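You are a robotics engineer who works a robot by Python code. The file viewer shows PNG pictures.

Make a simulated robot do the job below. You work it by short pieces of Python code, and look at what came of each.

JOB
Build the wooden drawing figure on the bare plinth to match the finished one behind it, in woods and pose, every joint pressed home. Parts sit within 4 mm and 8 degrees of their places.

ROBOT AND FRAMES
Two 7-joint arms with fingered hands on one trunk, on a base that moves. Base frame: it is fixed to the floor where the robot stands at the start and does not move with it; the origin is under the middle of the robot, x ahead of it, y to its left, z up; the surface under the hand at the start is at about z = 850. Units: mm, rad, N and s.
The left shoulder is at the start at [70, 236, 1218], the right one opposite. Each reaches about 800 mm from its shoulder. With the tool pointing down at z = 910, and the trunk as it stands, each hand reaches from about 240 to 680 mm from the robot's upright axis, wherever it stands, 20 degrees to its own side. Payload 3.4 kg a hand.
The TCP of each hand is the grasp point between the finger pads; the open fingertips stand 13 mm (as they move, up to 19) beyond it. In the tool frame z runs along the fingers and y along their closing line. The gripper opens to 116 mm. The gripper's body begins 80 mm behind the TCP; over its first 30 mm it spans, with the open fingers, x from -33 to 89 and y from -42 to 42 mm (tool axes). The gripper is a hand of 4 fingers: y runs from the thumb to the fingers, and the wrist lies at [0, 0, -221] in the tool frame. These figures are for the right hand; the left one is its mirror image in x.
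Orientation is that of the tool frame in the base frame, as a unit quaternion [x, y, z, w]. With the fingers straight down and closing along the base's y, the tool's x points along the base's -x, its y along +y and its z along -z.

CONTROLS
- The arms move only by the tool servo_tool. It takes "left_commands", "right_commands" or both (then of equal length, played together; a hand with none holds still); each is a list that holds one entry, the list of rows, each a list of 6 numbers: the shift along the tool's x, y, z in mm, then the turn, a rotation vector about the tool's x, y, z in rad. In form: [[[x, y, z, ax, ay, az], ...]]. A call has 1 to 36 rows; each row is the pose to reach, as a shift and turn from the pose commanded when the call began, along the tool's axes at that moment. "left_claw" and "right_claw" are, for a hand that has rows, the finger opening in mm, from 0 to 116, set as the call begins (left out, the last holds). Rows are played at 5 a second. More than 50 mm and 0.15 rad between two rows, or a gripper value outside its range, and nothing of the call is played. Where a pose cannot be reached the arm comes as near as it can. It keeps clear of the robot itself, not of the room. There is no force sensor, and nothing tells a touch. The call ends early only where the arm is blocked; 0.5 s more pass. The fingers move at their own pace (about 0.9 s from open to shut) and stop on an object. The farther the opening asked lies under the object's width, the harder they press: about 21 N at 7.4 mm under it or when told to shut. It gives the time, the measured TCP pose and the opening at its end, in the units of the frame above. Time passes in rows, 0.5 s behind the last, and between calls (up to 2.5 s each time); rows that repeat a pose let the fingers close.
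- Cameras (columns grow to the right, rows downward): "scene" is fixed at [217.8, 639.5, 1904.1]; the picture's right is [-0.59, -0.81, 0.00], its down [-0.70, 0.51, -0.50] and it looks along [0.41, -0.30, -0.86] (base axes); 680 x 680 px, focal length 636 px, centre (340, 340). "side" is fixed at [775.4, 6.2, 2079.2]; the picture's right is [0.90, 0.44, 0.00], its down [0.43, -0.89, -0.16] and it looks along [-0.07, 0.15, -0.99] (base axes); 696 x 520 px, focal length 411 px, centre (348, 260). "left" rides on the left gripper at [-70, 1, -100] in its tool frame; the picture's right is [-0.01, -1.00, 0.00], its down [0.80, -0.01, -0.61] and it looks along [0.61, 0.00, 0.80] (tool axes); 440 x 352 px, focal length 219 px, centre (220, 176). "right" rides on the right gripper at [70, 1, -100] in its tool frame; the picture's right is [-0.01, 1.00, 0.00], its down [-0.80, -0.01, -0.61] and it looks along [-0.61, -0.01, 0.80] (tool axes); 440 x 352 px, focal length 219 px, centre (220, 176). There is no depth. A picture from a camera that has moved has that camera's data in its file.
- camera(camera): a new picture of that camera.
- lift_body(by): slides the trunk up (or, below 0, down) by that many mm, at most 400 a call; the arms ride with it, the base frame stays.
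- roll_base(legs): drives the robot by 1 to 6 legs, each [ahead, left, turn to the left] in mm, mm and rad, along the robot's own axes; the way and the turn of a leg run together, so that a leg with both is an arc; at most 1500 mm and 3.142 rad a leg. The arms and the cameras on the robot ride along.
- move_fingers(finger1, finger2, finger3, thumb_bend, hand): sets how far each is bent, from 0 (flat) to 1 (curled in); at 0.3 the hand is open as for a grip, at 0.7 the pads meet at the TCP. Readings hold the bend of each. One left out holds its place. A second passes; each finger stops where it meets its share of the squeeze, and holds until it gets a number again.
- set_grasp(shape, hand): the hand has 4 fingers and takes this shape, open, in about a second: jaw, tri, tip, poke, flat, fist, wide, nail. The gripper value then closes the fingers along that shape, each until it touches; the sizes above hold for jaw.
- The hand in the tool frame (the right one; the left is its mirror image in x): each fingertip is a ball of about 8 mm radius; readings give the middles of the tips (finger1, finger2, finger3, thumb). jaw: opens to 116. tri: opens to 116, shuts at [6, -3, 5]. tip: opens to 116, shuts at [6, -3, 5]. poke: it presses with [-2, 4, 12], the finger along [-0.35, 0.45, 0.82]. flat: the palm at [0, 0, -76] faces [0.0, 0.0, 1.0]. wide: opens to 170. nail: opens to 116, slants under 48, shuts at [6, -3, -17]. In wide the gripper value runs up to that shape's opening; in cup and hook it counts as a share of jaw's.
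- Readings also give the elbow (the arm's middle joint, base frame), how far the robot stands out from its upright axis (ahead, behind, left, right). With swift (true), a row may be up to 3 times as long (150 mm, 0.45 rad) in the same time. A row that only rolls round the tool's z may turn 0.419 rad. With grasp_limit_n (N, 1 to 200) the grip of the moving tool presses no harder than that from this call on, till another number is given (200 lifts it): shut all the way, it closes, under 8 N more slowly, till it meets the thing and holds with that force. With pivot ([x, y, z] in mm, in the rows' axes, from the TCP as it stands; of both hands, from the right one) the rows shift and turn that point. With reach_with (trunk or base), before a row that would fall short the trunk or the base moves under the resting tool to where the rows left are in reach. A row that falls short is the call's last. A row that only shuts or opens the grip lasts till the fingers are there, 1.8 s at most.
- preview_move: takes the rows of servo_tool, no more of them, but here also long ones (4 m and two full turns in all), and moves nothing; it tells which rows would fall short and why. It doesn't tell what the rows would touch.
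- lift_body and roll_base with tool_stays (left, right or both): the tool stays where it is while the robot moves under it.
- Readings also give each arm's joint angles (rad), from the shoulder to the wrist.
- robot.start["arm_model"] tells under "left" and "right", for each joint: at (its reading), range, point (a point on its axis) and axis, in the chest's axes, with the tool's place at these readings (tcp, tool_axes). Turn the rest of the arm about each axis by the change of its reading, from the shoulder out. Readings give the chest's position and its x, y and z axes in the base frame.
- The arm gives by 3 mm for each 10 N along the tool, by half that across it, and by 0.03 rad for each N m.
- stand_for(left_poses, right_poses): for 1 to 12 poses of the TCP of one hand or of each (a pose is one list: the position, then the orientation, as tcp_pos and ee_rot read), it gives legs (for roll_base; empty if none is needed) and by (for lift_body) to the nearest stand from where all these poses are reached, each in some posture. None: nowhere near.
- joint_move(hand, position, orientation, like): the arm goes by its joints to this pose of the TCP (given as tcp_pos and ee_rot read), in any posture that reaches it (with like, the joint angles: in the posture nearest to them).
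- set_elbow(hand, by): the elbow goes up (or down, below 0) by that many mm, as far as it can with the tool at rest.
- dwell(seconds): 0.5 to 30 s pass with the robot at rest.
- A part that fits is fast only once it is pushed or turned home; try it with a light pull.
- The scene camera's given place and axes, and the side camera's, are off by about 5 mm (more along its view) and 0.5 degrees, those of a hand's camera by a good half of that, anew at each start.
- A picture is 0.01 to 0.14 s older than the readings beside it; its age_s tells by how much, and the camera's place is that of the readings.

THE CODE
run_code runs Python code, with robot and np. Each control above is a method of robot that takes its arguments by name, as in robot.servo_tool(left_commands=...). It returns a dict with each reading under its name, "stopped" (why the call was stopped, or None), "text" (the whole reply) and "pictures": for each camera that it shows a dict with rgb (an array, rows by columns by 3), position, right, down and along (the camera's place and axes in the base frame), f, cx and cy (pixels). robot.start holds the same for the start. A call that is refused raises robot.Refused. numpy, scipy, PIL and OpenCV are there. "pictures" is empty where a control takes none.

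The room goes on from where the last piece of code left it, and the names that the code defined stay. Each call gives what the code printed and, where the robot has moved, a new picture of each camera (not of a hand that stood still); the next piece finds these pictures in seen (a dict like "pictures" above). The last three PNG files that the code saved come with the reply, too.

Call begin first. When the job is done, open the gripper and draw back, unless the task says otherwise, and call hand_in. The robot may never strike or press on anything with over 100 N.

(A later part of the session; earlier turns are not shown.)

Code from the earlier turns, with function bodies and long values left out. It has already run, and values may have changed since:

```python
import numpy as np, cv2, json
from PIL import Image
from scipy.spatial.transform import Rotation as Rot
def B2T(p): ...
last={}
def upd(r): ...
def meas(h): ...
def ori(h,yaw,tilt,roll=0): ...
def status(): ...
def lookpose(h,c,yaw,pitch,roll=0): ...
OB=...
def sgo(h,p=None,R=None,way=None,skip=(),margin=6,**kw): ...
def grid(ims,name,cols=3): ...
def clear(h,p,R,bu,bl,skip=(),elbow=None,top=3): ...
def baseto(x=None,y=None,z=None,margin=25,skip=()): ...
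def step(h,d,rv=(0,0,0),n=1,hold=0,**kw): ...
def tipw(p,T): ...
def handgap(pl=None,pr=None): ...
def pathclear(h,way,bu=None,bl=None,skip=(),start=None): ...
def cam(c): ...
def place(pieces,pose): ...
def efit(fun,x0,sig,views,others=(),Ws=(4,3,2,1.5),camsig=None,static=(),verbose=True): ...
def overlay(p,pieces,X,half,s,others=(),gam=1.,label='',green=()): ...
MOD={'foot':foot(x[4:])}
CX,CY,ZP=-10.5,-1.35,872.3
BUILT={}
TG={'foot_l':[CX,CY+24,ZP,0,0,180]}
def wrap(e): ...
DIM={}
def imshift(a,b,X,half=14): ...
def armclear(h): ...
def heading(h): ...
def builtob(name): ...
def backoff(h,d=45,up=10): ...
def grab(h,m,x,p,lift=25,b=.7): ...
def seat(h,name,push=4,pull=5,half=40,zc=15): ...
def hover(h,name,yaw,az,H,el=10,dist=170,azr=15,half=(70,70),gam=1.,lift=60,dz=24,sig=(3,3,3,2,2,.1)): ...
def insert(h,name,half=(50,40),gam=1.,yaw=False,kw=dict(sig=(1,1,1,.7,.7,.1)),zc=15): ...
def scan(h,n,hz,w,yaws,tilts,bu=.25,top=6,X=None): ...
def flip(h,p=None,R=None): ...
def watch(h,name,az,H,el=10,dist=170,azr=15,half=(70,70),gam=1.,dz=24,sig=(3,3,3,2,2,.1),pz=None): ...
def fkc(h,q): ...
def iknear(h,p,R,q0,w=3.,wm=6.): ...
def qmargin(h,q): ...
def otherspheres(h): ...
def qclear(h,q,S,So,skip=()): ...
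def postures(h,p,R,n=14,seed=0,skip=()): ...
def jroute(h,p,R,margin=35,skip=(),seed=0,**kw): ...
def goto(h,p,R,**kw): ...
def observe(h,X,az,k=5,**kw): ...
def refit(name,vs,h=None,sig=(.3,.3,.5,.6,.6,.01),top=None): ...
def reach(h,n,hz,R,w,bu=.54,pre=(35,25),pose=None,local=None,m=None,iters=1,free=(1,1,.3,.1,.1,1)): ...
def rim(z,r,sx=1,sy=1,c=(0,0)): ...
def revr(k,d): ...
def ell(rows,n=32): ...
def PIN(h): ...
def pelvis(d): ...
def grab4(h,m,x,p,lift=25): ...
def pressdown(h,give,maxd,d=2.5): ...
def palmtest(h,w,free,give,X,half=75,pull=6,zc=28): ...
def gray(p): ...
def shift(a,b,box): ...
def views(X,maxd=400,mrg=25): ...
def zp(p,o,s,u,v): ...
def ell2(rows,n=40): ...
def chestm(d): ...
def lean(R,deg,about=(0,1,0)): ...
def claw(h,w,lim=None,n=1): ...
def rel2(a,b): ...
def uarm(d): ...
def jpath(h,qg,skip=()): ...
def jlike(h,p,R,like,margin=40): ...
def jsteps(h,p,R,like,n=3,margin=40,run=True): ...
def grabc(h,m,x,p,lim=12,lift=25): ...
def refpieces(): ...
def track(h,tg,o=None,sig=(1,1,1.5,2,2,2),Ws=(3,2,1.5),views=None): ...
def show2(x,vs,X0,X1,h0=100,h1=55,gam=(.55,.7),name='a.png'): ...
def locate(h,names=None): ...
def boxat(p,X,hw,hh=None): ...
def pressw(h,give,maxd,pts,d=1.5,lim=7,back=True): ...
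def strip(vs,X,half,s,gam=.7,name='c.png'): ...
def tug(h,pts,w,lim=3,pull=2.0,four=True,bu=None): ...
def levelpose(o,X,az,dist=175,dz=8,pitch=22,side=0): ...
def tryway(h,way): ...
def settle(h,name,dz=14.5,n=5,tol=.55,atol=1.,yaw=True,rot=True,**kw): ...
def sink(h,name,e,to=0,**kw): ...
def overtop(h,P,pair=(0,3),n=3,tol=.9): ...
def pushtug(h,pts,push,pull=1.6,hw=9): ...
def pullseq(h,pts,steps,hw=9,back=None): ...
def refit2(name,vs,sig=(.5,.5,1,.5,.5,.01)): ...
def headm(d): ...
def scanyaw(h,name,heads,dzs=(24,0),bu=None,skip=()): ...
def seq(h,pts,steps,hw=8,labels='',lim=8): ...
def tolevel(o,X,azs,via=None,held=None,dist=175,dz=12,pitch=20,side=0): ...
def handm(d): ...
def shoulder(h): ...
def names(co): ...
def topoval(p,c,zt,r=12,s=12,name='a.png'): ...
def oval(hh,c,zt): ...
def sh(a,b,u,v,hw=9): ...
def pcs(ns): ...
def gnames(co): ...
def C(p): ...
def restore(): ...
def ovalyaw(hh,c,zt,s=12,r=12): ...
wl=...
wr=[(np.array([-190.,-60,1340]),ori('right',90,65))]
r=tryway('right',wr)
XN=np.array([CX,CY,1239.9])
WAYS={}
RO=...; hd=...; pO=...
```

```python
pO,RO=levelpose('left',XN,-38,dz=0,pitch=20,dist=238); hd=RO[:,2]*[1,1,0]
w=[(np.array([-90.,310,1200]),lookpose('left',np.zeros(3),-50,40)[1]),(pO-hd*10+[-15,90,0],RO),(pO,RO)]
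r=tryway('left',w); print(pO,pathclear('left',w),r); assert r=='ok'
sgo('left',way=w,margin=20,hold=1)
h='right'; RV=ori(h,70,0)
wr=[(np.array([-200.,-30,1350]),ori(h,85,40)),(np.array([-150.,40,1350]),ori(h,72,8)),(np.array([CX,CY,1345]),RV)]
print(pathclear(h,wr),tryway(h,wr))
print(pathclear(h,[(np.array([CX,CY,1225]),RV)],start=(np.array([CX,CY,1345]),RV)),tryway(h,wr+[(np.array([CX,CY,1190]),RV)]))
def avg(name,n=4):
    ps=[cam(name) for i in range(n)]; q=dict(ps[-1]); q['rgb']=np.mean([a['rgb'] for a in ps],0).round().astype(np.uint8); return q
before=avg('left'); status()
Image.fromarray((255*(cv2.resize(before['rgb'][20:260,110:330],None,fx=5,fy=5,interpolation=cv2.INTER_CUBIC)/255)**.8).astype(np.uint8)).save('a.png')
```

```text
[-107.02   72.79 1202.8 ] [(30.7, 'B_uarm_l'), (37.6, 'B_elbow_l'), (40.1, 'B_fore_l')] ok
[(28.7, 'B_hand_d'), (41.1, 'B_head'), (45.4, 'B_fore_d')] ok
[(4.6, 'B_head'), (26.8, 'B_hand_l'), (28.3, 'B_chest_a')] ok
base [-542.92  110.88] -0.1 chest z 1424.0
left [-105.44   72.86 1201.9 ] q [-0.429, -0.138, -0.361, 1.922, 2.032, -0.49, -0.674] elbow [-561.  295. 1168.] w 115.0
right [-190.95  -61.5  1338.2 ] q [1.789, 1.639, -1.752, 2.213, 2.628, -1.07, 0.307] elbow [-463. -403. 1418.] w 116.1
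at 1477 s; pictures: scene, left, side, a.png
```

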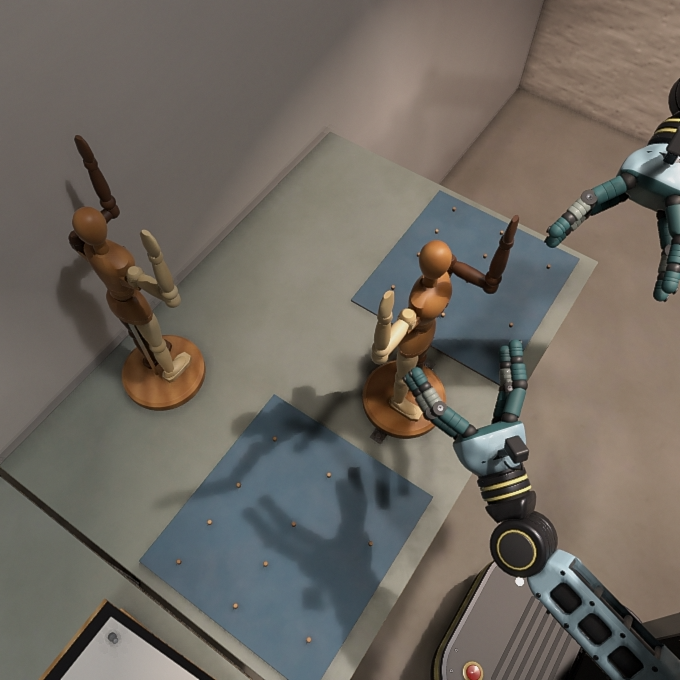

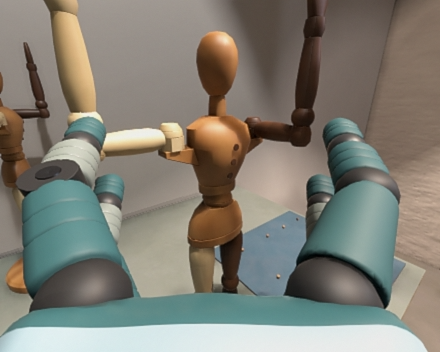

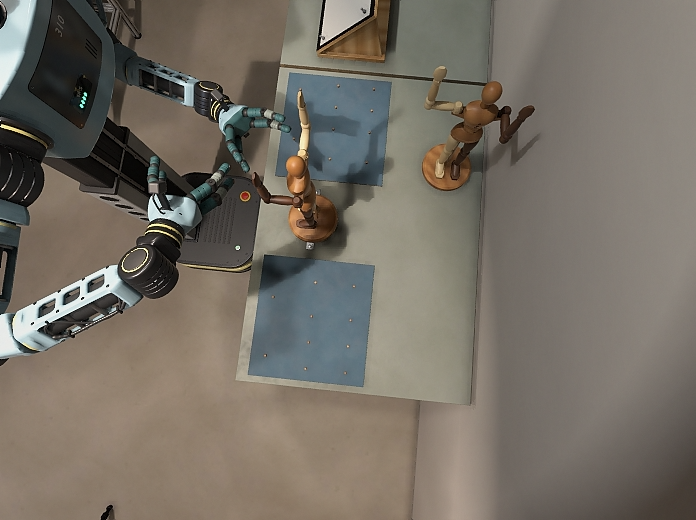

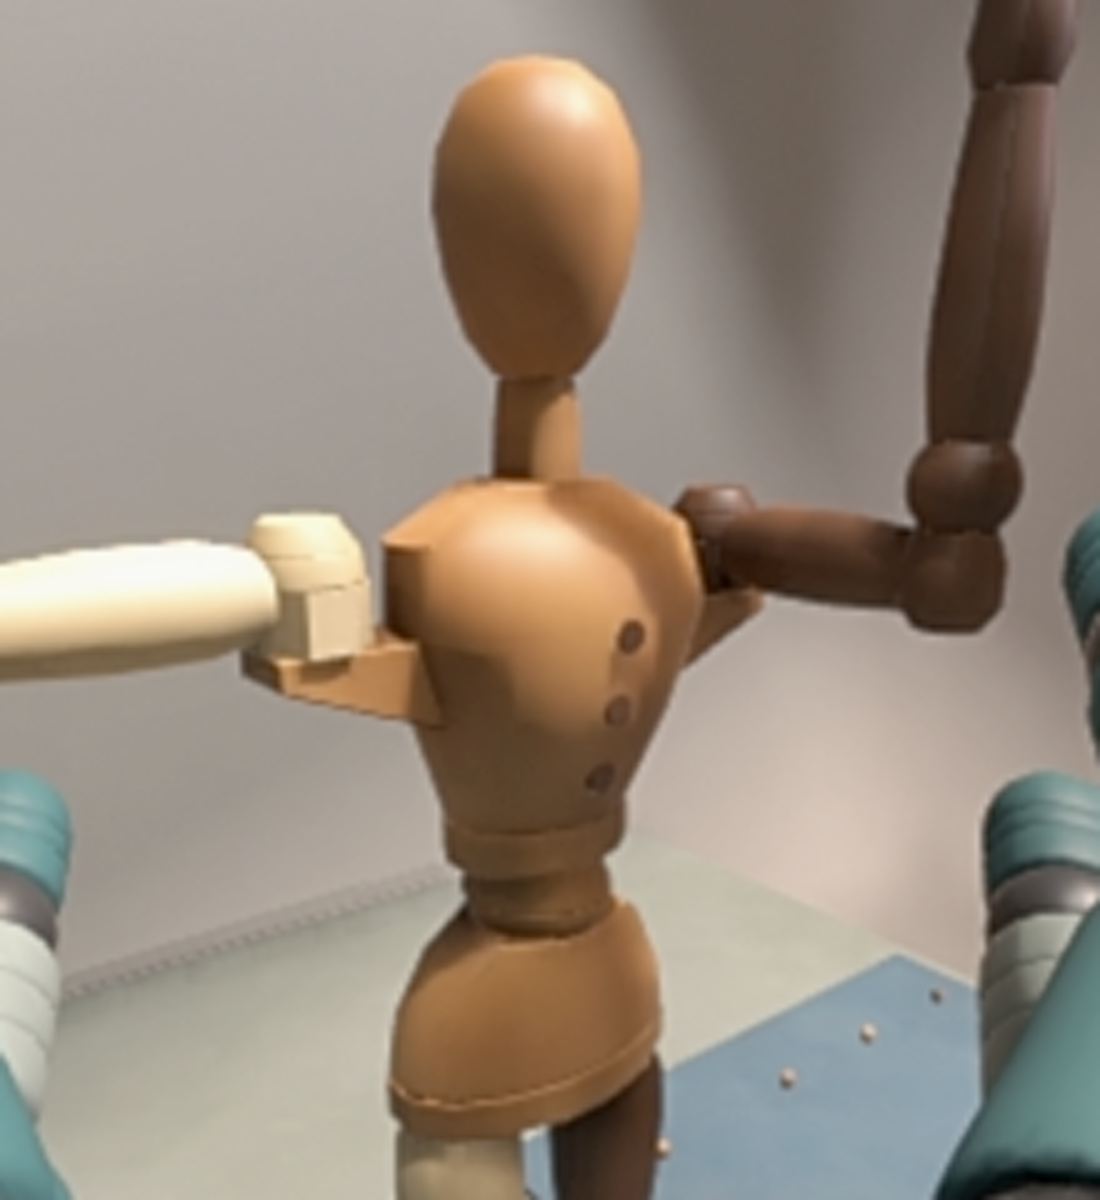

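```python
sgo(h,way=wr,margin=20,hold=1); status(); print(armclear(h))
def loc(hh,names):
    p=cam(hh); p['extra']=np.zeros(6); st=pcs(names); rest=pcs([k for k in BUILT if k not in names])
    efit(lambda x:[],[0],[1],[p],others=rest,static=st,camsig=(2,.1),Ws=(6,4,2.5,1.5),verbose=False)
    return p,st
NM=['head','chest','uarm_l','uarm_d','pelvis','fore_d','hand_d','elbow_d']
p,st=loc(h,NM); print(p['extra'],tipw(p,[[0,0,-83],[0,0,0],[0,0,40]]))
for z in(1290,1250):
    sgo(h,way=[(np.array([CX,CY,z]),RV)],margin=12,hold=1); print(z,armclear(h),B2T(last['right_elbow']).round())
    if armclear(h)[0][0]<12: break
p,st=loc(h,NM); print(p['extra'],tipw(p,[[0,0,-83],[0,0,0],[0,0,40]]))
grid([overlay(p,[],np.array([CX,CY,1230.]),170,2.5,green=st)],'a.png')
```

```text
base [-542.92  110.88] -0.1 chest z 1424.6
left [-104.41   74.82 1200.9 ] q [-0.433, -0.14, -0.363, 1.923, 2.032, -0.492, -0.677] elbow [-563.  297. 1171.] w 115.0
right [  -9.75   -0.18 1347.5 ] q [1.972, 0.405, -1.719, 1.269, 1.913, -1.693, 1.208] elbow [-230. -212. 1526.] w 116.1
[(42.0, 'B_hand_d'), (67.2, 'B_head'), (69.1, 'B_fore_d')]
[ 0.51  0.72  0.04  0.12 -0.04 -0.03] [[  -9.77   -0.64 1430.76]
 [  -9.49   -0.68 1347.77]
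 [  -9.35   -0.7  1307.77]]
1290 [(33.7, 'B_hand_d'), (40.4, 'B_head'), (42.3, 'B_fore_d')] [-225. -221. 1501.]
1250 [(29.7, 'B_hand_d'), (29.7, 'B_head'), (31.9, 'B_hand_l')] [-227. -222. 1486.]
[ 1.34 -0.1  -0.68 -0.2   0.02  0.02] [[  -9.48   -2.1  1334.63]
 [  -9.48   -2.91 1251.63]
 [  -9.49   -3.3  1211.64]]
at 1484 s; pictures: scene, right, side, a.png
```

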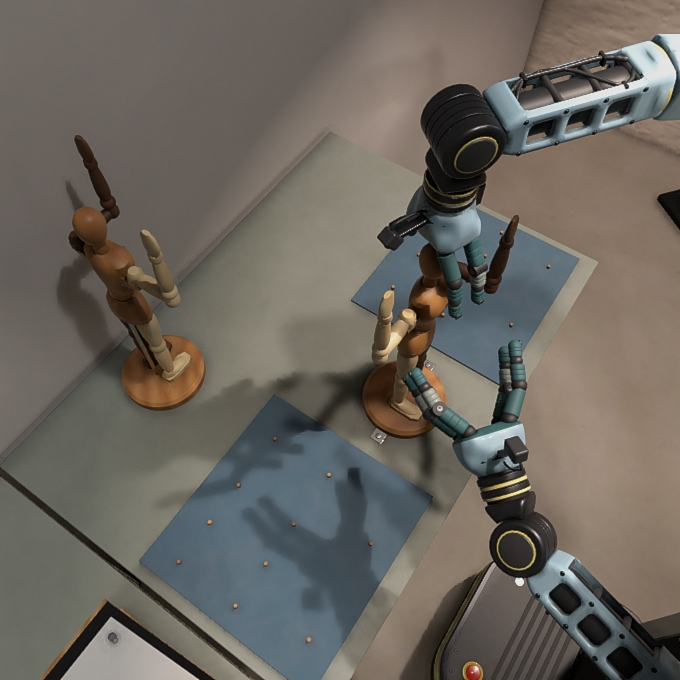

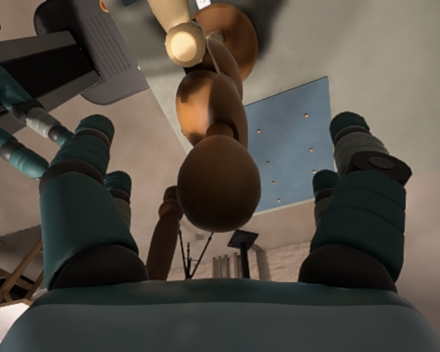

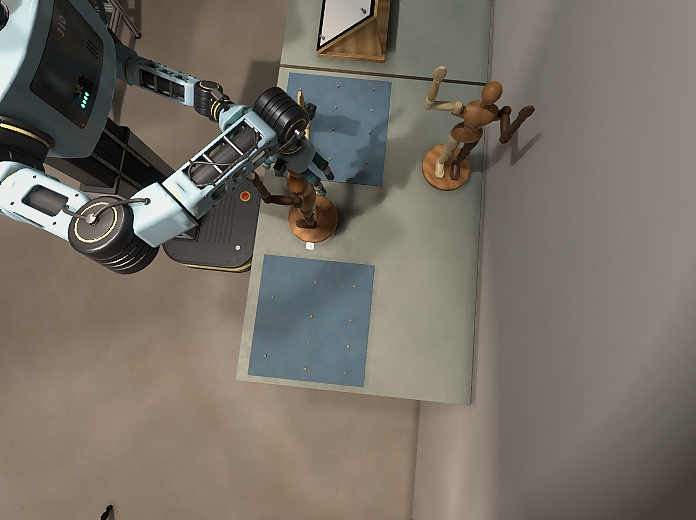

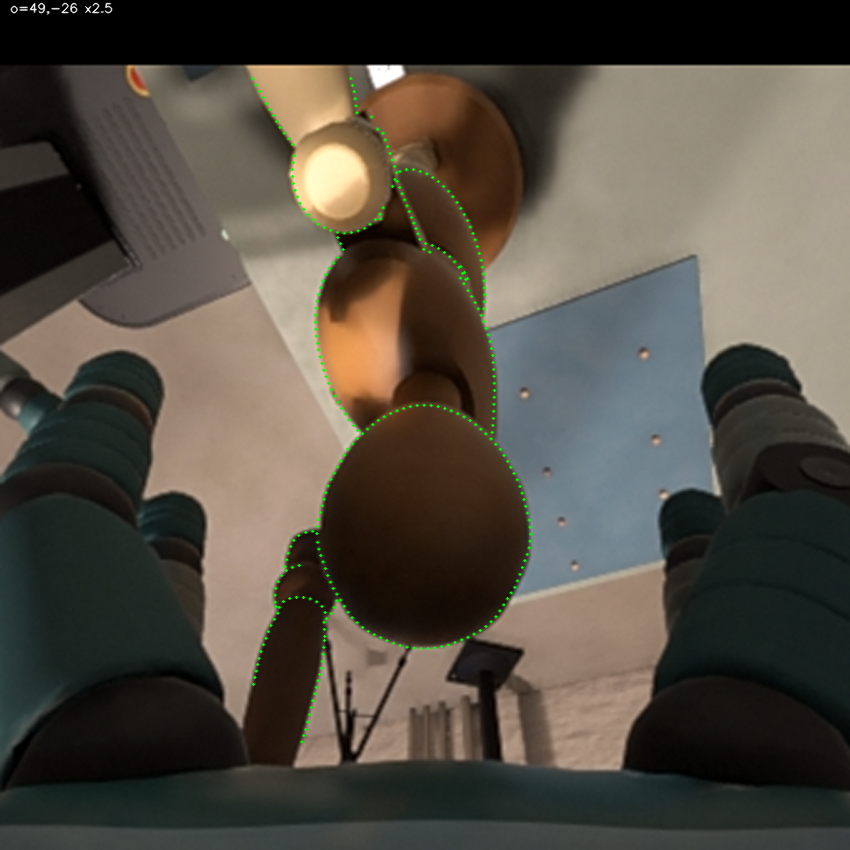

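```python
step(h,(-1,0.8,-24),n=3,hold=1); print(meas(h)[0],armclear(h))
pts=[np.array([-76.6,-56.75,1212.]),np.array([CX,CY+55,1192.]),np.array([CX-12,CY+20,1082.]),np.array([CX-18,CY,1122.])]
a,b,e_=pressw(h,15,33,pts,d=1.5,lim=3)
Image.fromarray((255*(np.hstack([cv2.resize(q['rgb'][0:290,130:330],None,fx=3,fy=3,interpolation=cv2.INTER_CUBIC) for q in(a,b)])/255)**.8).astype(np.uint8)).save('a.png')
```

```text
[  -9.6    -1.83 1225.4 ] [(5.1, 'B_head'), (27.0, 'B_hand_l'), (27.5, 'B_chest_a')]
1.5 give -0.6 (-0.03, 0.06) (-0.1, -0.03) (-0.01, -0.1) (-0.01, -0.01) tips 0.0
3.0 give -0.1 (-0.06, 0.11) (0.2, 0.05) (0.07, -0.08) (0.01, 0.0) tips 0.0
4.5 give 1.1 (-0.02, 0.11) (0.32, 0.06) (0.09, -0.07) (0.03, -0.01) tips 0.0
6.0 give 0.6 (-0.04, 0.12) (0.62, 0.03) (0.15, -0.07) (0.09, -0.04) tips 0.0
7.5 give 0.7 (-0.07, 0.14) (0.92, 0.03) (0.19, -0.07) (0.09, -0.06) tips 0.0
9.0 give -0.2 (-0.04, 0.16) (0.98, 0.06) (0.22, -0.05) (0.06, -0.05) tips 0.0
10.5 give 0.8 (0.02, 0.19) (1.28, 0.11) (0.19, -0.06) (0.05, -0.04) tips 0.0
12.0 give 1.2 (-0.03, 0.2) (1.47, 0.11) (0.3, -0.07) (0.12, -0.11) tips 0.0
13.5 give 1.7 (-0.32, 0.11) (1.17, 0.14) (0.13, -0.06) (-0.0, -0.01) tips 0.0
15.0 give 2.9 (-0.33, 0.11) (1.21, 0.15) (0.12, -0.06) (-0.02, 0.0) tips 0.0
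16.5 give 4.6 (-0.44, 0.13) (1.24, 0.16) (0.09, -0.1) (-0.1, 0.02) tips 0.0
18.0 give 5.9 (-0.81, 0.3) (0.95, 0.26) (-0.11, -0.1) (-0.37, 0.17) tips 0.0
19.5 give 7.3 (-0.67, 0.32) (1.16, 0.26) (-0.01, -0.1) (-0.29, 0.03) tips 0.0
21.0 give 9.3 (-1.16, 0.45) (1.04, 0.46) (-0.24, -0.21) (-0.53, -0.31) tips 0.0
22.5 give 10.7 (-1.02, 0.36) (1.03, 0.39) (-0.19, -0.2) (-0.5, 0.17) tips 0.0
24.0 give 12.0 (-1.59, 0.68) (0.88, 0.54) (-0.44, -0.25) (-0.79, -0.18) tips 0.0
25.5 give 13.5 (-2.04, 0.64) (0.78, 0.6) (-0.66, -0.22) (-1.07, -0.04) tips 0.0
27.0 give 14.9 (-2.28, 0.75) (0.66, 0.74) (-0.75, -0.22) (-1.21, 0.08) tips 0.0
28.5 give 14.3 (-2.54, 1.04) (0.53, 0.88) (-0.86, -0.28) (-1.45, 0.29) tips 0.0
30.0 give 15.7 (-2.79, 1.05) (0.35, 0.94) (-0.93, -0.32) (-1.53, -0.26) tips 0.0
after (-0.06, 0.49, 0.991) (-0.11, 0.57, 0.99) (-0.05, 0.25, 0.989) (0.16, 0.54, 0.994)
at 1496 s; pictures: scene, right, side, a.png
```

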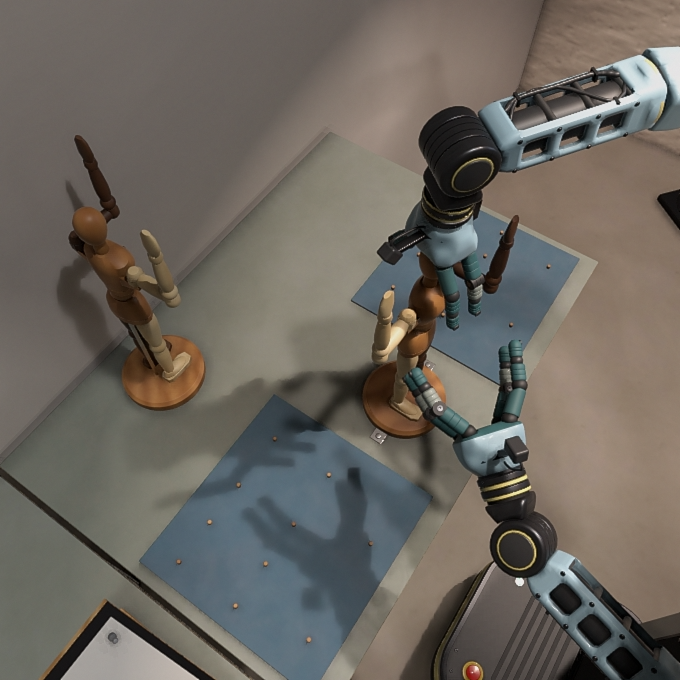

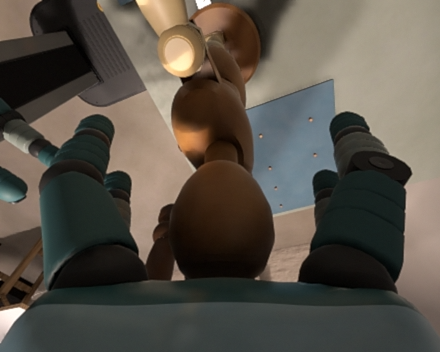

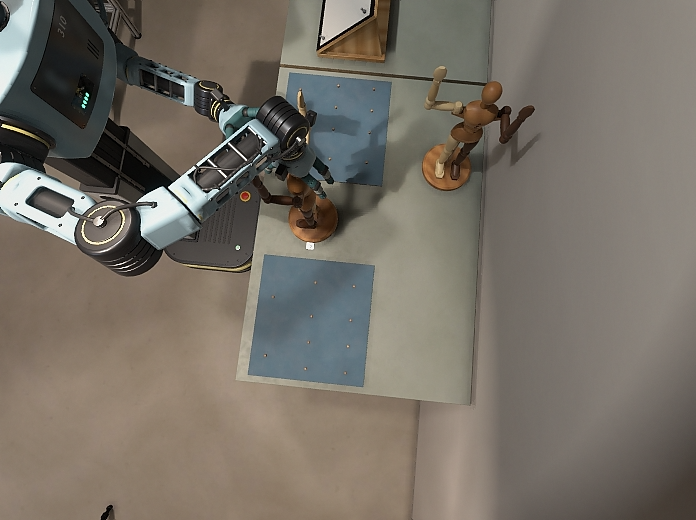

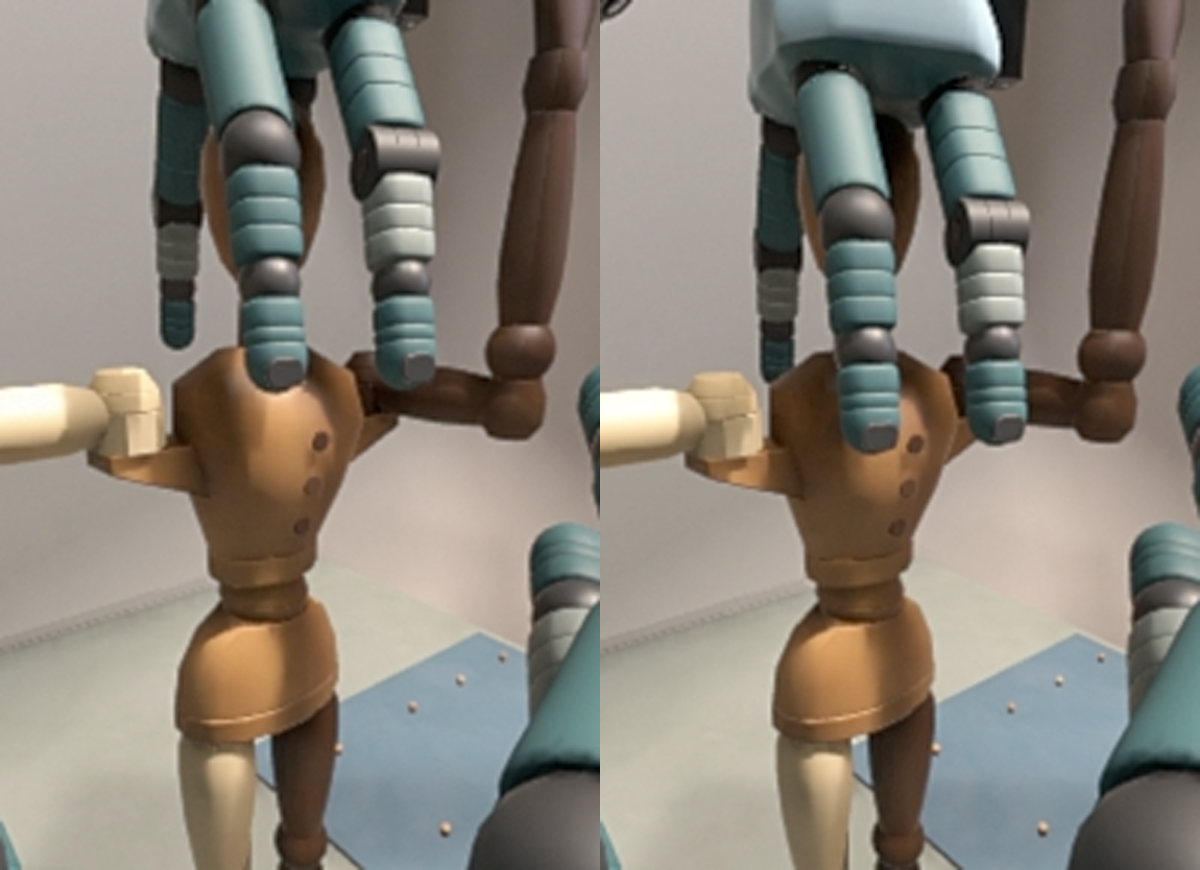

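```python
sgo(h,way=[(np.array([CX,CY,1350]),RV)],skip=('B_head',),margin=12,hold=1)
after=avg('left')
pat=dict(headtop=(217,34),chin=(217,94),neckbase=(217,116),shL=(170,125),brk=(165,156),darkelbow=(302,144),darkwrist=(314,38),chestbot=(217,192),waist=(217,206),pelvisrim=(205,245),pelvisR=(240,208),knee_d=(230,283),refhand=(30,46),refelbow=(42,115),mat=(285,212),peg=(268,235))
for nm,(u,v) in pat.items(): print(nm,sh(before,after,u,v,8))
Image.fromarray((255*(np.hstack([cv2.resize(q['rgb'][20:260,150:330],None,fx=4,fy=4,interpolation=cv2.INTER_CUBIC) for q in(before,after)])/255)**.8).astype(np.uint8)).save('a.png')
```

```text
headtop [-4.    7.27  0.08]
chin [ 4.   -5.03  0.9 ]
neckbase [ 0.96 -0.01  0.77]
shL [0.57 0.11 0.99]
brk [0.69 0.2  0.99]
darkelbow [0.29 0.31 0.99]
darkwrist [0.29 0.09 0.93]
chestbot [ 4.   -0.16  0.89]
waist [0.28 0.47 0.96]
pelvisrim [ 0.54 -0.01  0.99]
pelvisR [0.99 0.85 1.  ]
knee_d [ 0.4  -0.12  0.91]
refhand [0.8  0.89 0.99]
refelbow [ 0.47 -0.02  0.98]
mat [0.16 0.1  1.  ]
peg [ 0.1  -0.06  0.99]
at 1498 s; pictures: scene, right, side, a.png
```

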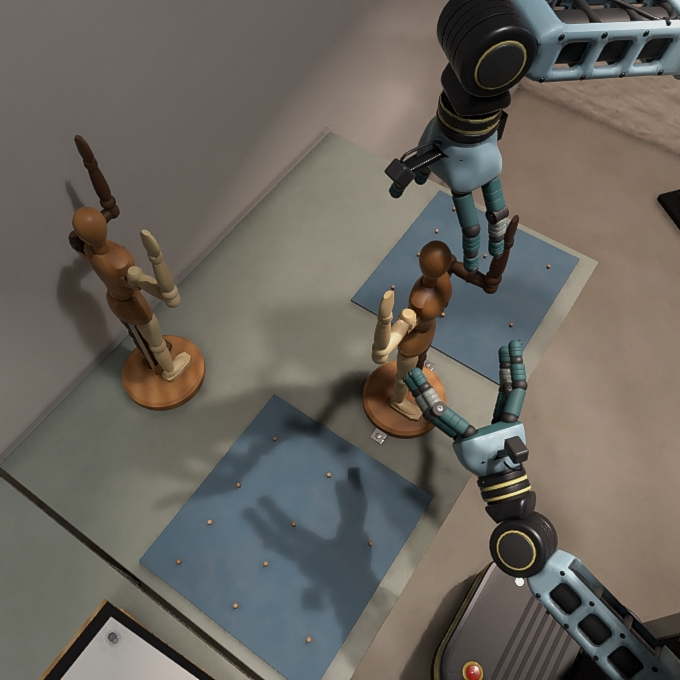

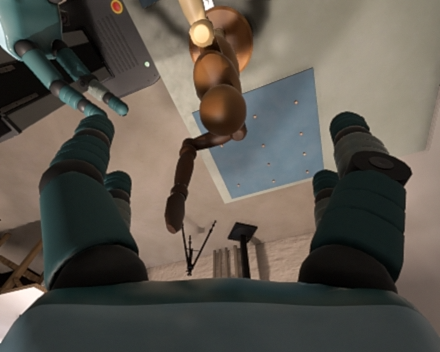

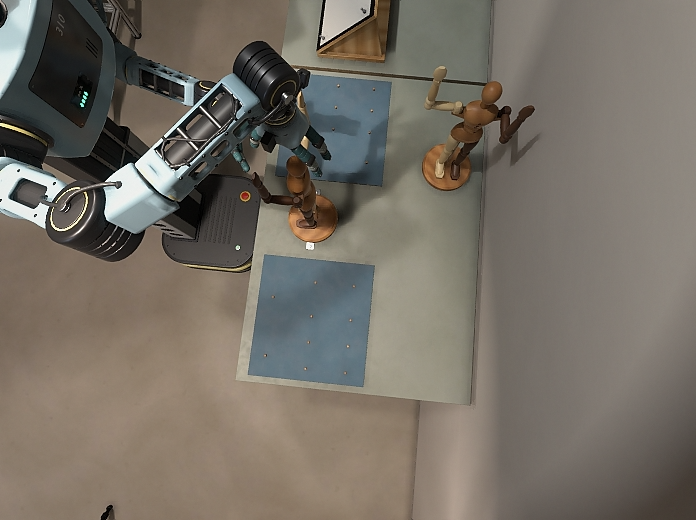

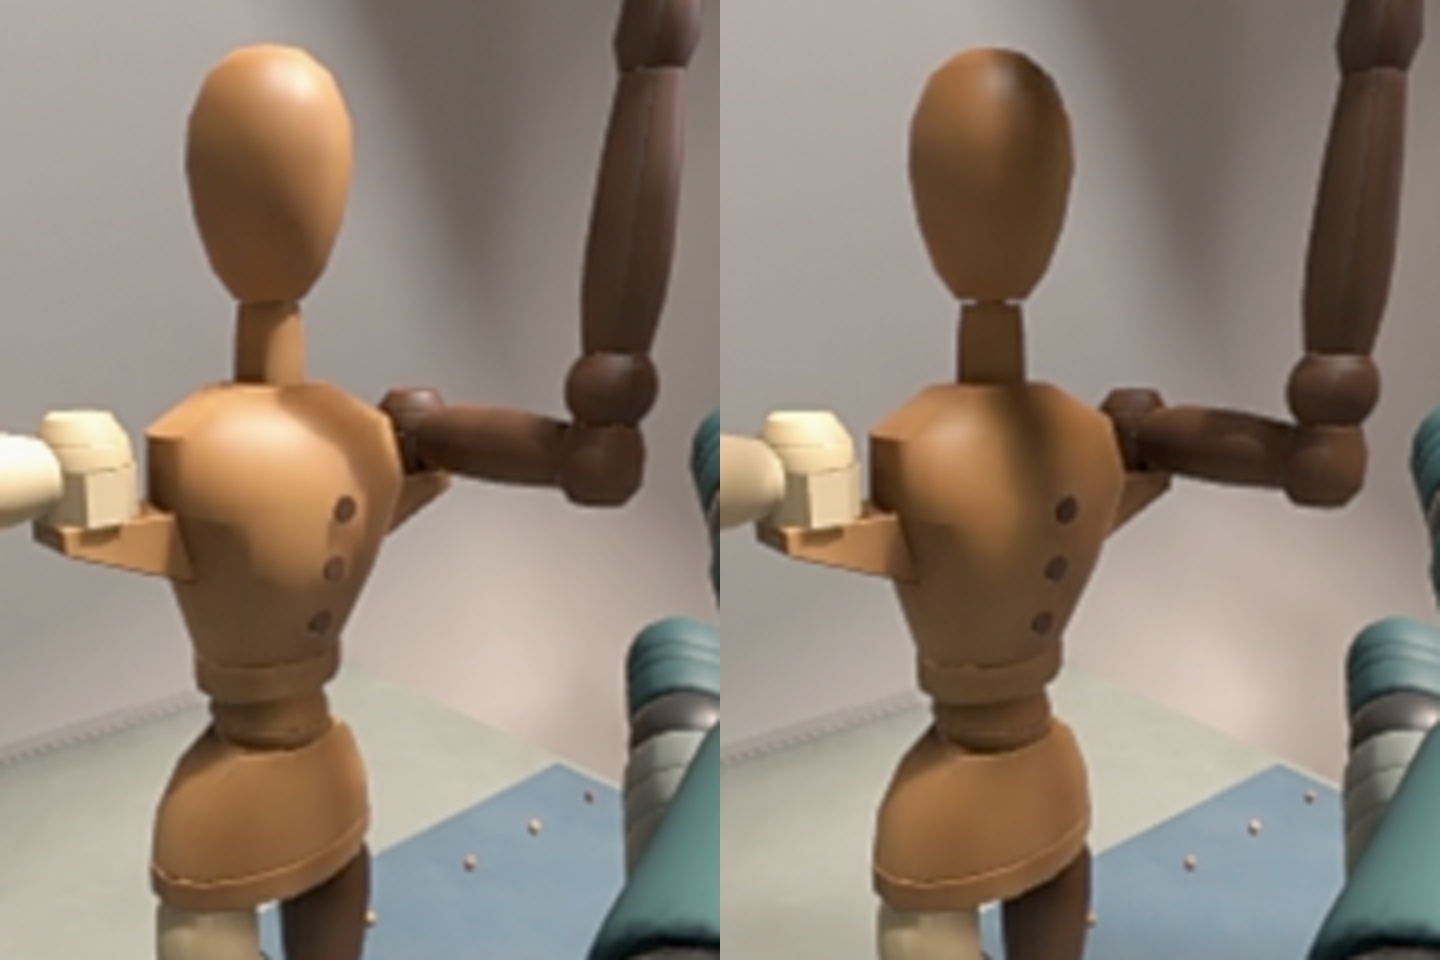

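```python
wr=[(np.array([-150.,40,1355]),ori(h,72,8)),(np.array([-210.,-30,1355]),ori(h,85,40)),(np.array([-215.,-110,1335]),ori(h,90,65))]
r=tryway(h,wr); print(pathclear(h,wr),r); assert r=='ok'
sgo(h,way=wr,margin=20)
baseto(-595,75,None,margin=20)
top=avg('left')
baseto(z=1200,margin=20)
low=avg('left'); status(); print(armclear('left'),armclear('right'))
ims=[]
for q,ns in((top,list(BUILT)),(low,list(BUILT))):
    q['extra']=np.zeros(6); efit(lambda x:[],[0],[1],[q],static=pcs(ns),camsig=(3,.3),Ws=(6,4,2.5,1.5),verbose=False); print(q['extra'])
for n in BUILT:
    q=low if BUILT[n][1][2]<1090 else top
    x=efit(lambda x:place(MOD[BUILT[n][0]],x),BUILT[n][1],(.3,.3,1.5,.2,.2,.2),[q],others=pcs([k for k in BUILT if k!=n]),Ws=(2.5,1.5),verbose=False); print(n,(x-BUILT[n][1])[2].round(1),end=' | ')
Image.fromarray((255*(cv2.resize(low['rgb'][0:260,130:310],None,fx=5,fy=5,interpolation=cv2.INTER_CUBIC)/255)**.8).astype(np.uint8)).save('a.png')
```

```text
[(34.2, 'B_hand_d'), (45.9, 'B_head'), (63.5, 'B_fore_d')] ok
base [-598.45   73.51] -0.1 chest z 1201.2
left [-155.5    37.65  980.1 ] q [-0.428, -0.136, -0.363, 1.923, 2.032, -0.487, -0.672] elbow [-609.  261.  944.] w 115.0
right [-268.82 -146.49 1112.5 ] q [1.716, 1.817, -1.688, 2.206, 2.653, -1.225, 0.209] elbow [-562. -435. 1191.] w 116.1
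[(72.7, 'table'), (93.7, 'B_knee_l'), (93.7, 'B_shin_l')] [(145.6, 'B_uarm_d'), (154.3, 'B_elbow_d'), (165.7, 'B_fore_d')]
[-2.68  1.89 -0.67  0.2   0.36  0.24]
[-1.69 -1.09 -0.64 -0.13  0.34  0.12]
foot_l -0.1 | foot_d 0.5 | shin_l -0.2 | shin_d 0.0 | knee_l 0.1 | knee_d 0.2 | thigh_l -1.1 | thigh_d 0.1 | pelvis 0.4 | chest 0.3 | uarm_d -0.7 | uarm_l -0.2 | neck -0.7 | head 0.7 | elbow_d 0.1 | fore_d 0.5 | hand_d 1.4 | elbow_l -0.0 | fore_l -0.5 | hand_l 0.5 |
at 1507 s; pictures: scene, right, left, side, a.png
```

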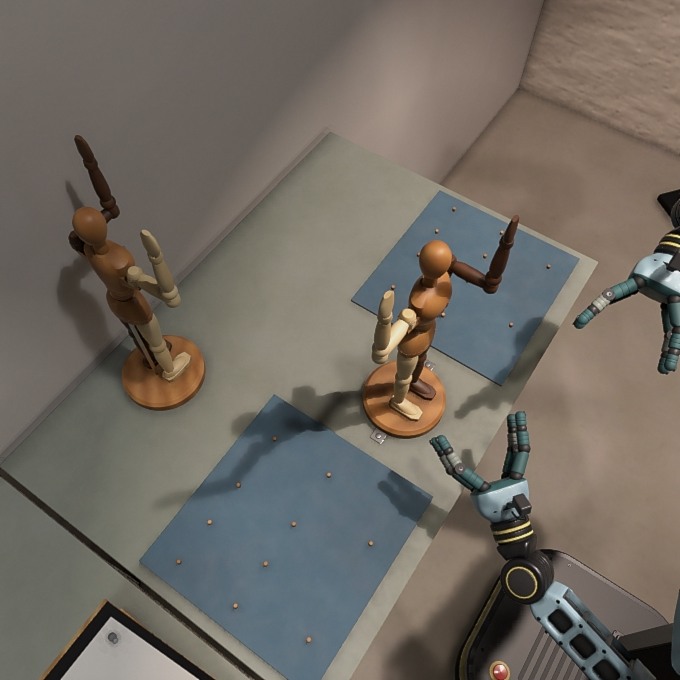

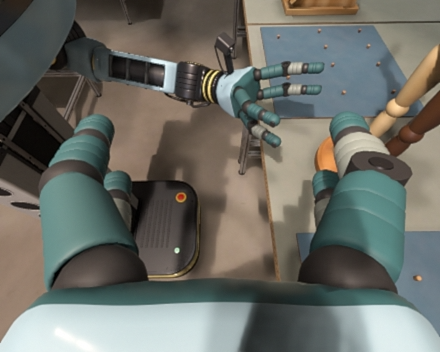

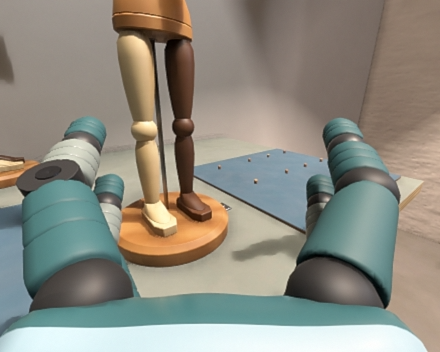

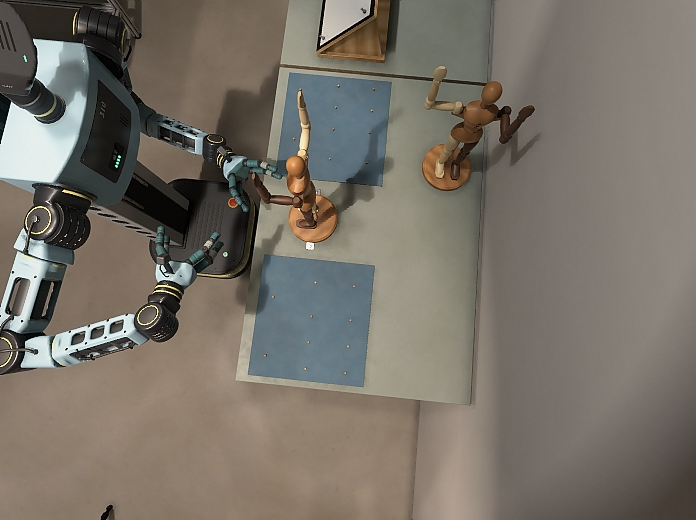

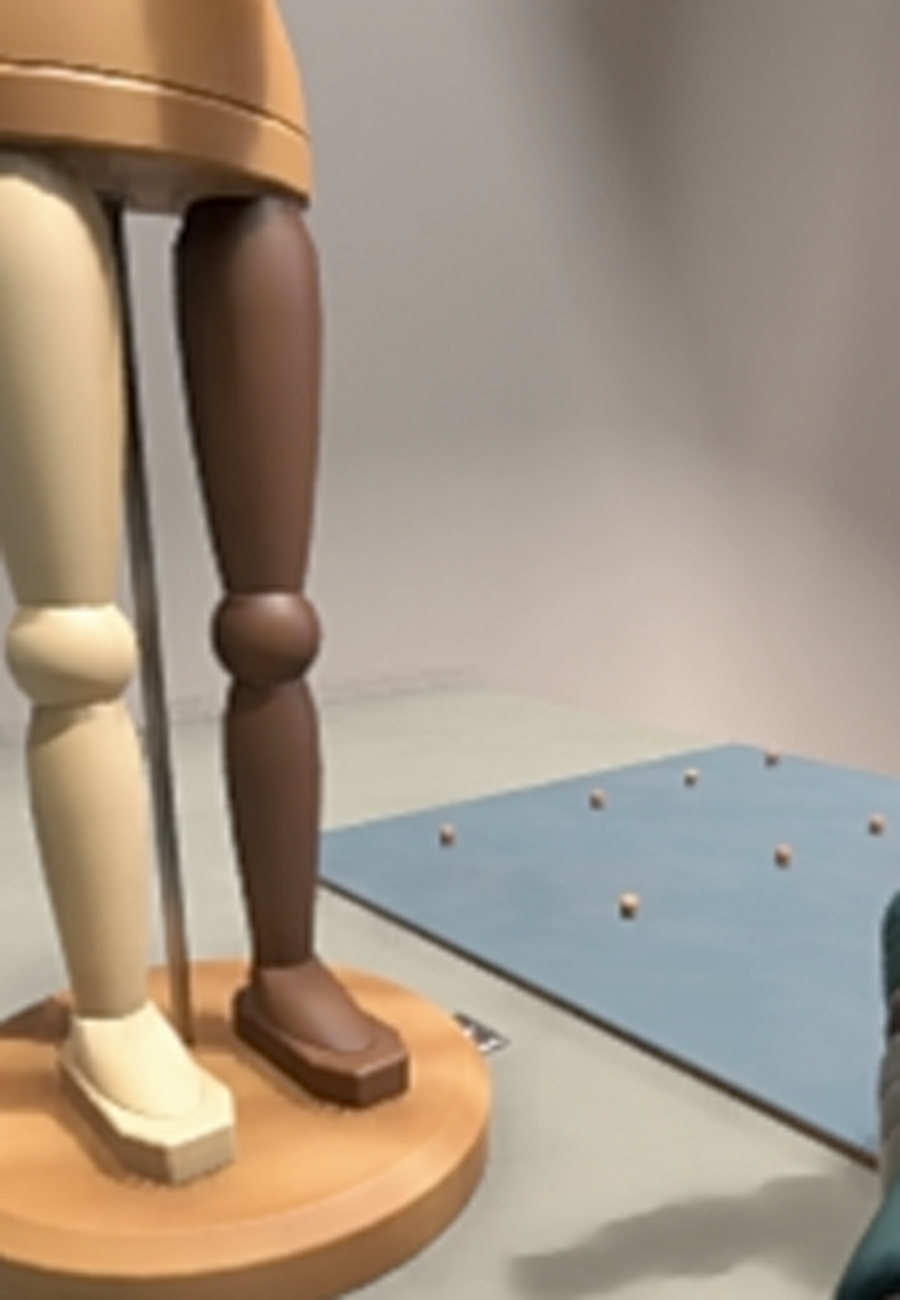

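```python
baseto(z=1330,margin=20)
pO,RO=lookpose('left',np.array([-230.,330,1200]),-12,24)
w=[(np.array([-175.,200,1130]),lookpose('left',np.zeros(3),-30,24)[1]),(pO,RO)]
r=tryway('left',w); print(pathclear('left',w),r)
if r=='ok': sgo('left',way=w,margin=30,hold=1)
q=avg('left'); sc_=cam('scene'); sd_=cam('side')
def asref(x):
    Rz=Rot.from_euler('z',x[3],degrees=True).as_matrix()
    return [(P_-[CX,CY,0])@Rz.T+[x[0],x[1],x[2]] for P_ in pcs(list(BUILT))]
for v in(q,sc_,sd_): v['extra']=np.zeros(6)
x=efit(asref,np.array([382,205,0,90.]),(15,15,1,10),[sc_,sd_,q],Ws=(8,6,4,2.5,1.5)); print(x)
ims=[]
for v,hw,s in((sc_,150,3),(q,90,5)):
    v2=dict(v); v2['extra']=np.zeros(6); efit(lambda x:[],[0],[1],[v2],static=asref(x),camsig=(3,.3),Ws=(4,2.5,1.5),verbose=False)
    ims.append(overlay(v2,asref(x),np.array([x[0],x[1],1130 if v is sc_ else 1110]),hw,s,green=[]))
grid(ims,'a.png')
```

```text
[(88.9, 'B_pelvis'), (97.3, 'B_thigh_l'), (105.3, 'B_chest_a')] ok
fit [382.12 205.02   5.71  89.58] sd [0.09 0.06 0.18 0.04] n/med [(678, 0.61), (572, 0.28), (472, 0.45)]
[382.12 205.02   5.71  89.58]
at 1511 s; pictures: scene, right, left, side, a.png
```

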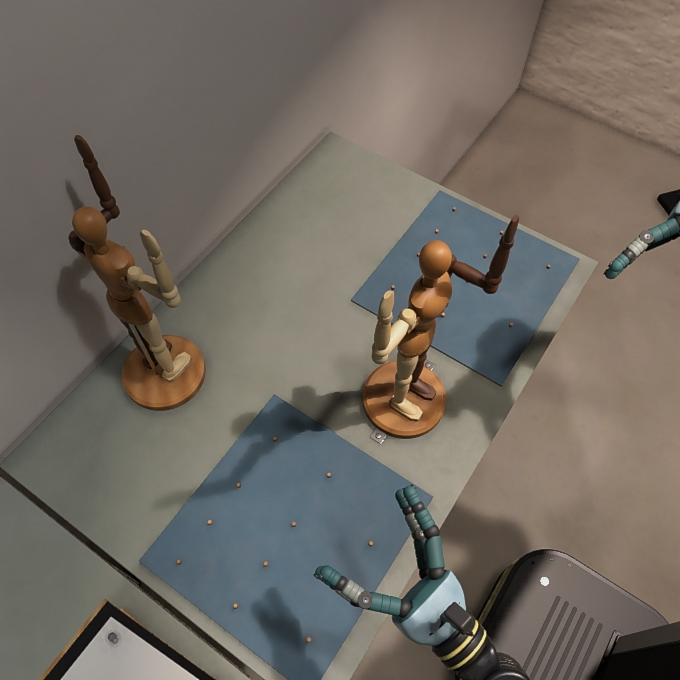

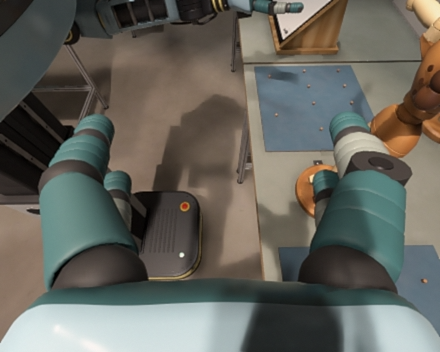

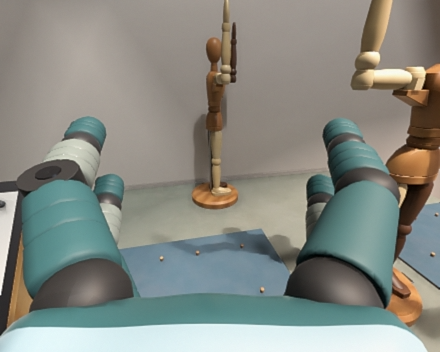

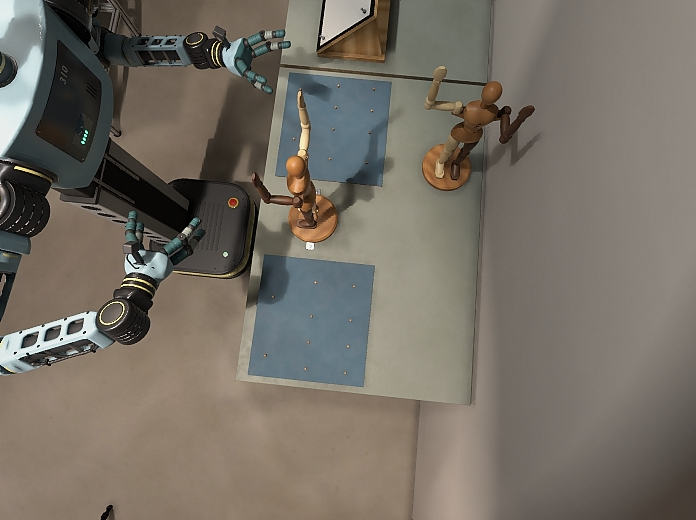

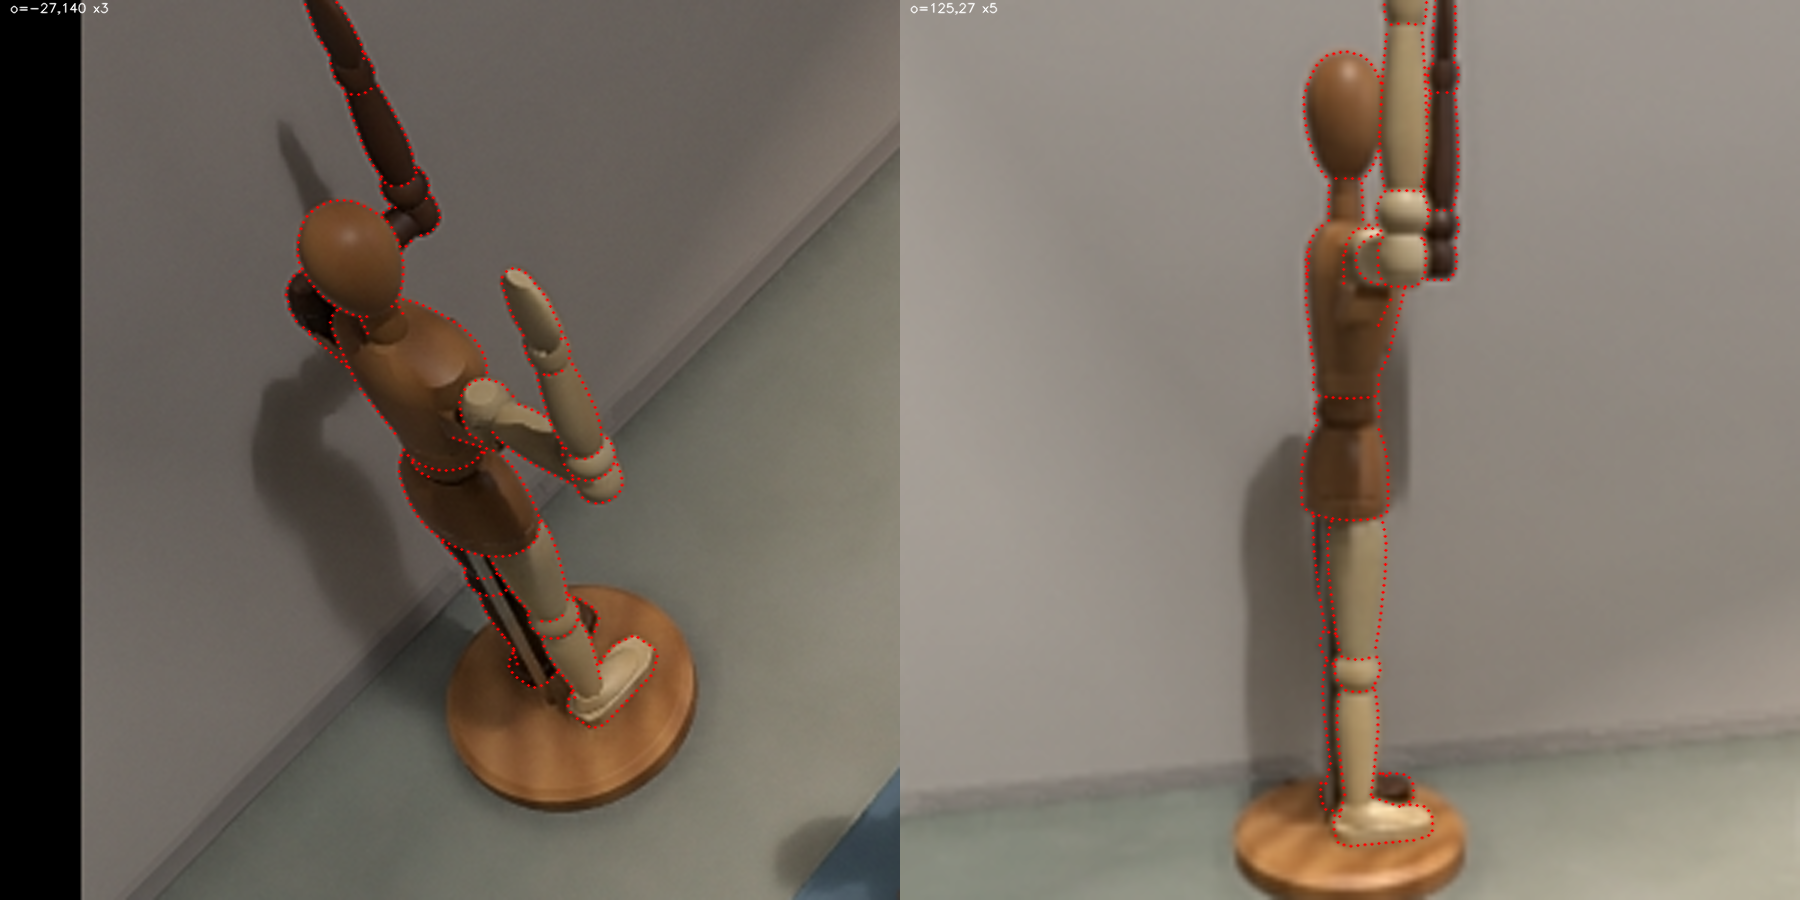

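```python
Rz=Rot.from_euler('z',x[3],degrees=True).as_matrix(); XR=x.copy()
def refpose(n):
    b=np.array(BUILT[n][1],float); return np.r_[Rz@(b[:3]-[CX,CY,0])+XR[:3],0,0,b[5]+XR[3]]
VV=[dict(v) for v in(sc_,sd_,q)]
for v in VV:
    v['extra']=np.zeros(6); efit(lambda x:[],[0],[1],[v],static=asref(XR),camsig=(3,.3),Ws=(4,2.5,1.5),verbose=False)
for n in('foot_l','shin_l','thigh_l','pelvis','chest','head','uarm_l','uarm_d','fore_l','fore_d','hand_l','hand_d'):
    oth=sum([place(MOD[BUILT[k][0]],refpose(k)) for k in BUILT if k!=n],[])
    xr=efit(lambda x:place(MOD[BUILT[n][0]],x),refpose(n),(2,2,2,2,2,10),VV,others=oth,Ws=(3,2,1.5),verbose=False); print(n,wrap(xr-refpose(n)).round(1))
status(); print(armclear('left'), armclear('right'))
```

```text
foot_l [-0.1  0.4  0.7 -0.8  0.  -0.6]
shin_l [-0.5  0.2 -2.   0.1  0.6  1. ]
thigh_l [ 0.3  0.  -2.9  0.6  1.2  1.9]
pelvis [ 0.5 -0.1 -0.2 -0.1 -0.2 -2.4]
chest [-0.2 -0.7 -0.2 -1.   0.2 -0.4]
head [-0.1  0.7  0.2  0.9  0.3 -3.3]
uarm_l [ 0.1  0.2 -0.4  1.9 -0.2  0.3]
uarm_d [-0.5  0.1 -0.1 -0.1  0.7  0.3]
fore_l [ 0.5 -0.6 -0.1 -0.3 -0.1  3.5]
fore_d [-0.8  0.4 -0.7  0.6  1.2  7.7]
hand_l [ 0.1  0.2  0.2  0.1 -0.6  3.1]
hand_d [ 0.2 -0.2 -0.3 -0.2 -0.1 -0.4]
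base [-598.54   73.55] -0.1 chest z 1329.8
left [-118.83  306.53 1157.1 ] q [-0.515, 0.152, 0.101, 2.255, 2.075, -0.204, -0.283] elbow [-631.  353. 1079.] w 115.0
right [-268.74 -147.16 1240.5 ] q [1.7, 1.817, -1.672, 2.204, 2.656, -1.225, 0.206] elbow [-561. -435. 1322.] w 116.1
[(154.2, 'B_uarm_l'), (158.0, 'B_elbow_l'), (163.7, 'B_fore_l')] [(130.5, 'B_fore_d'), (132.3, 'B_hand_d'), (133.4, 'B_elbow_d')]
at 1511 s; pictures: none, as the robot has not moved
```

Request:
hand_in()

```text
Handed in.
```

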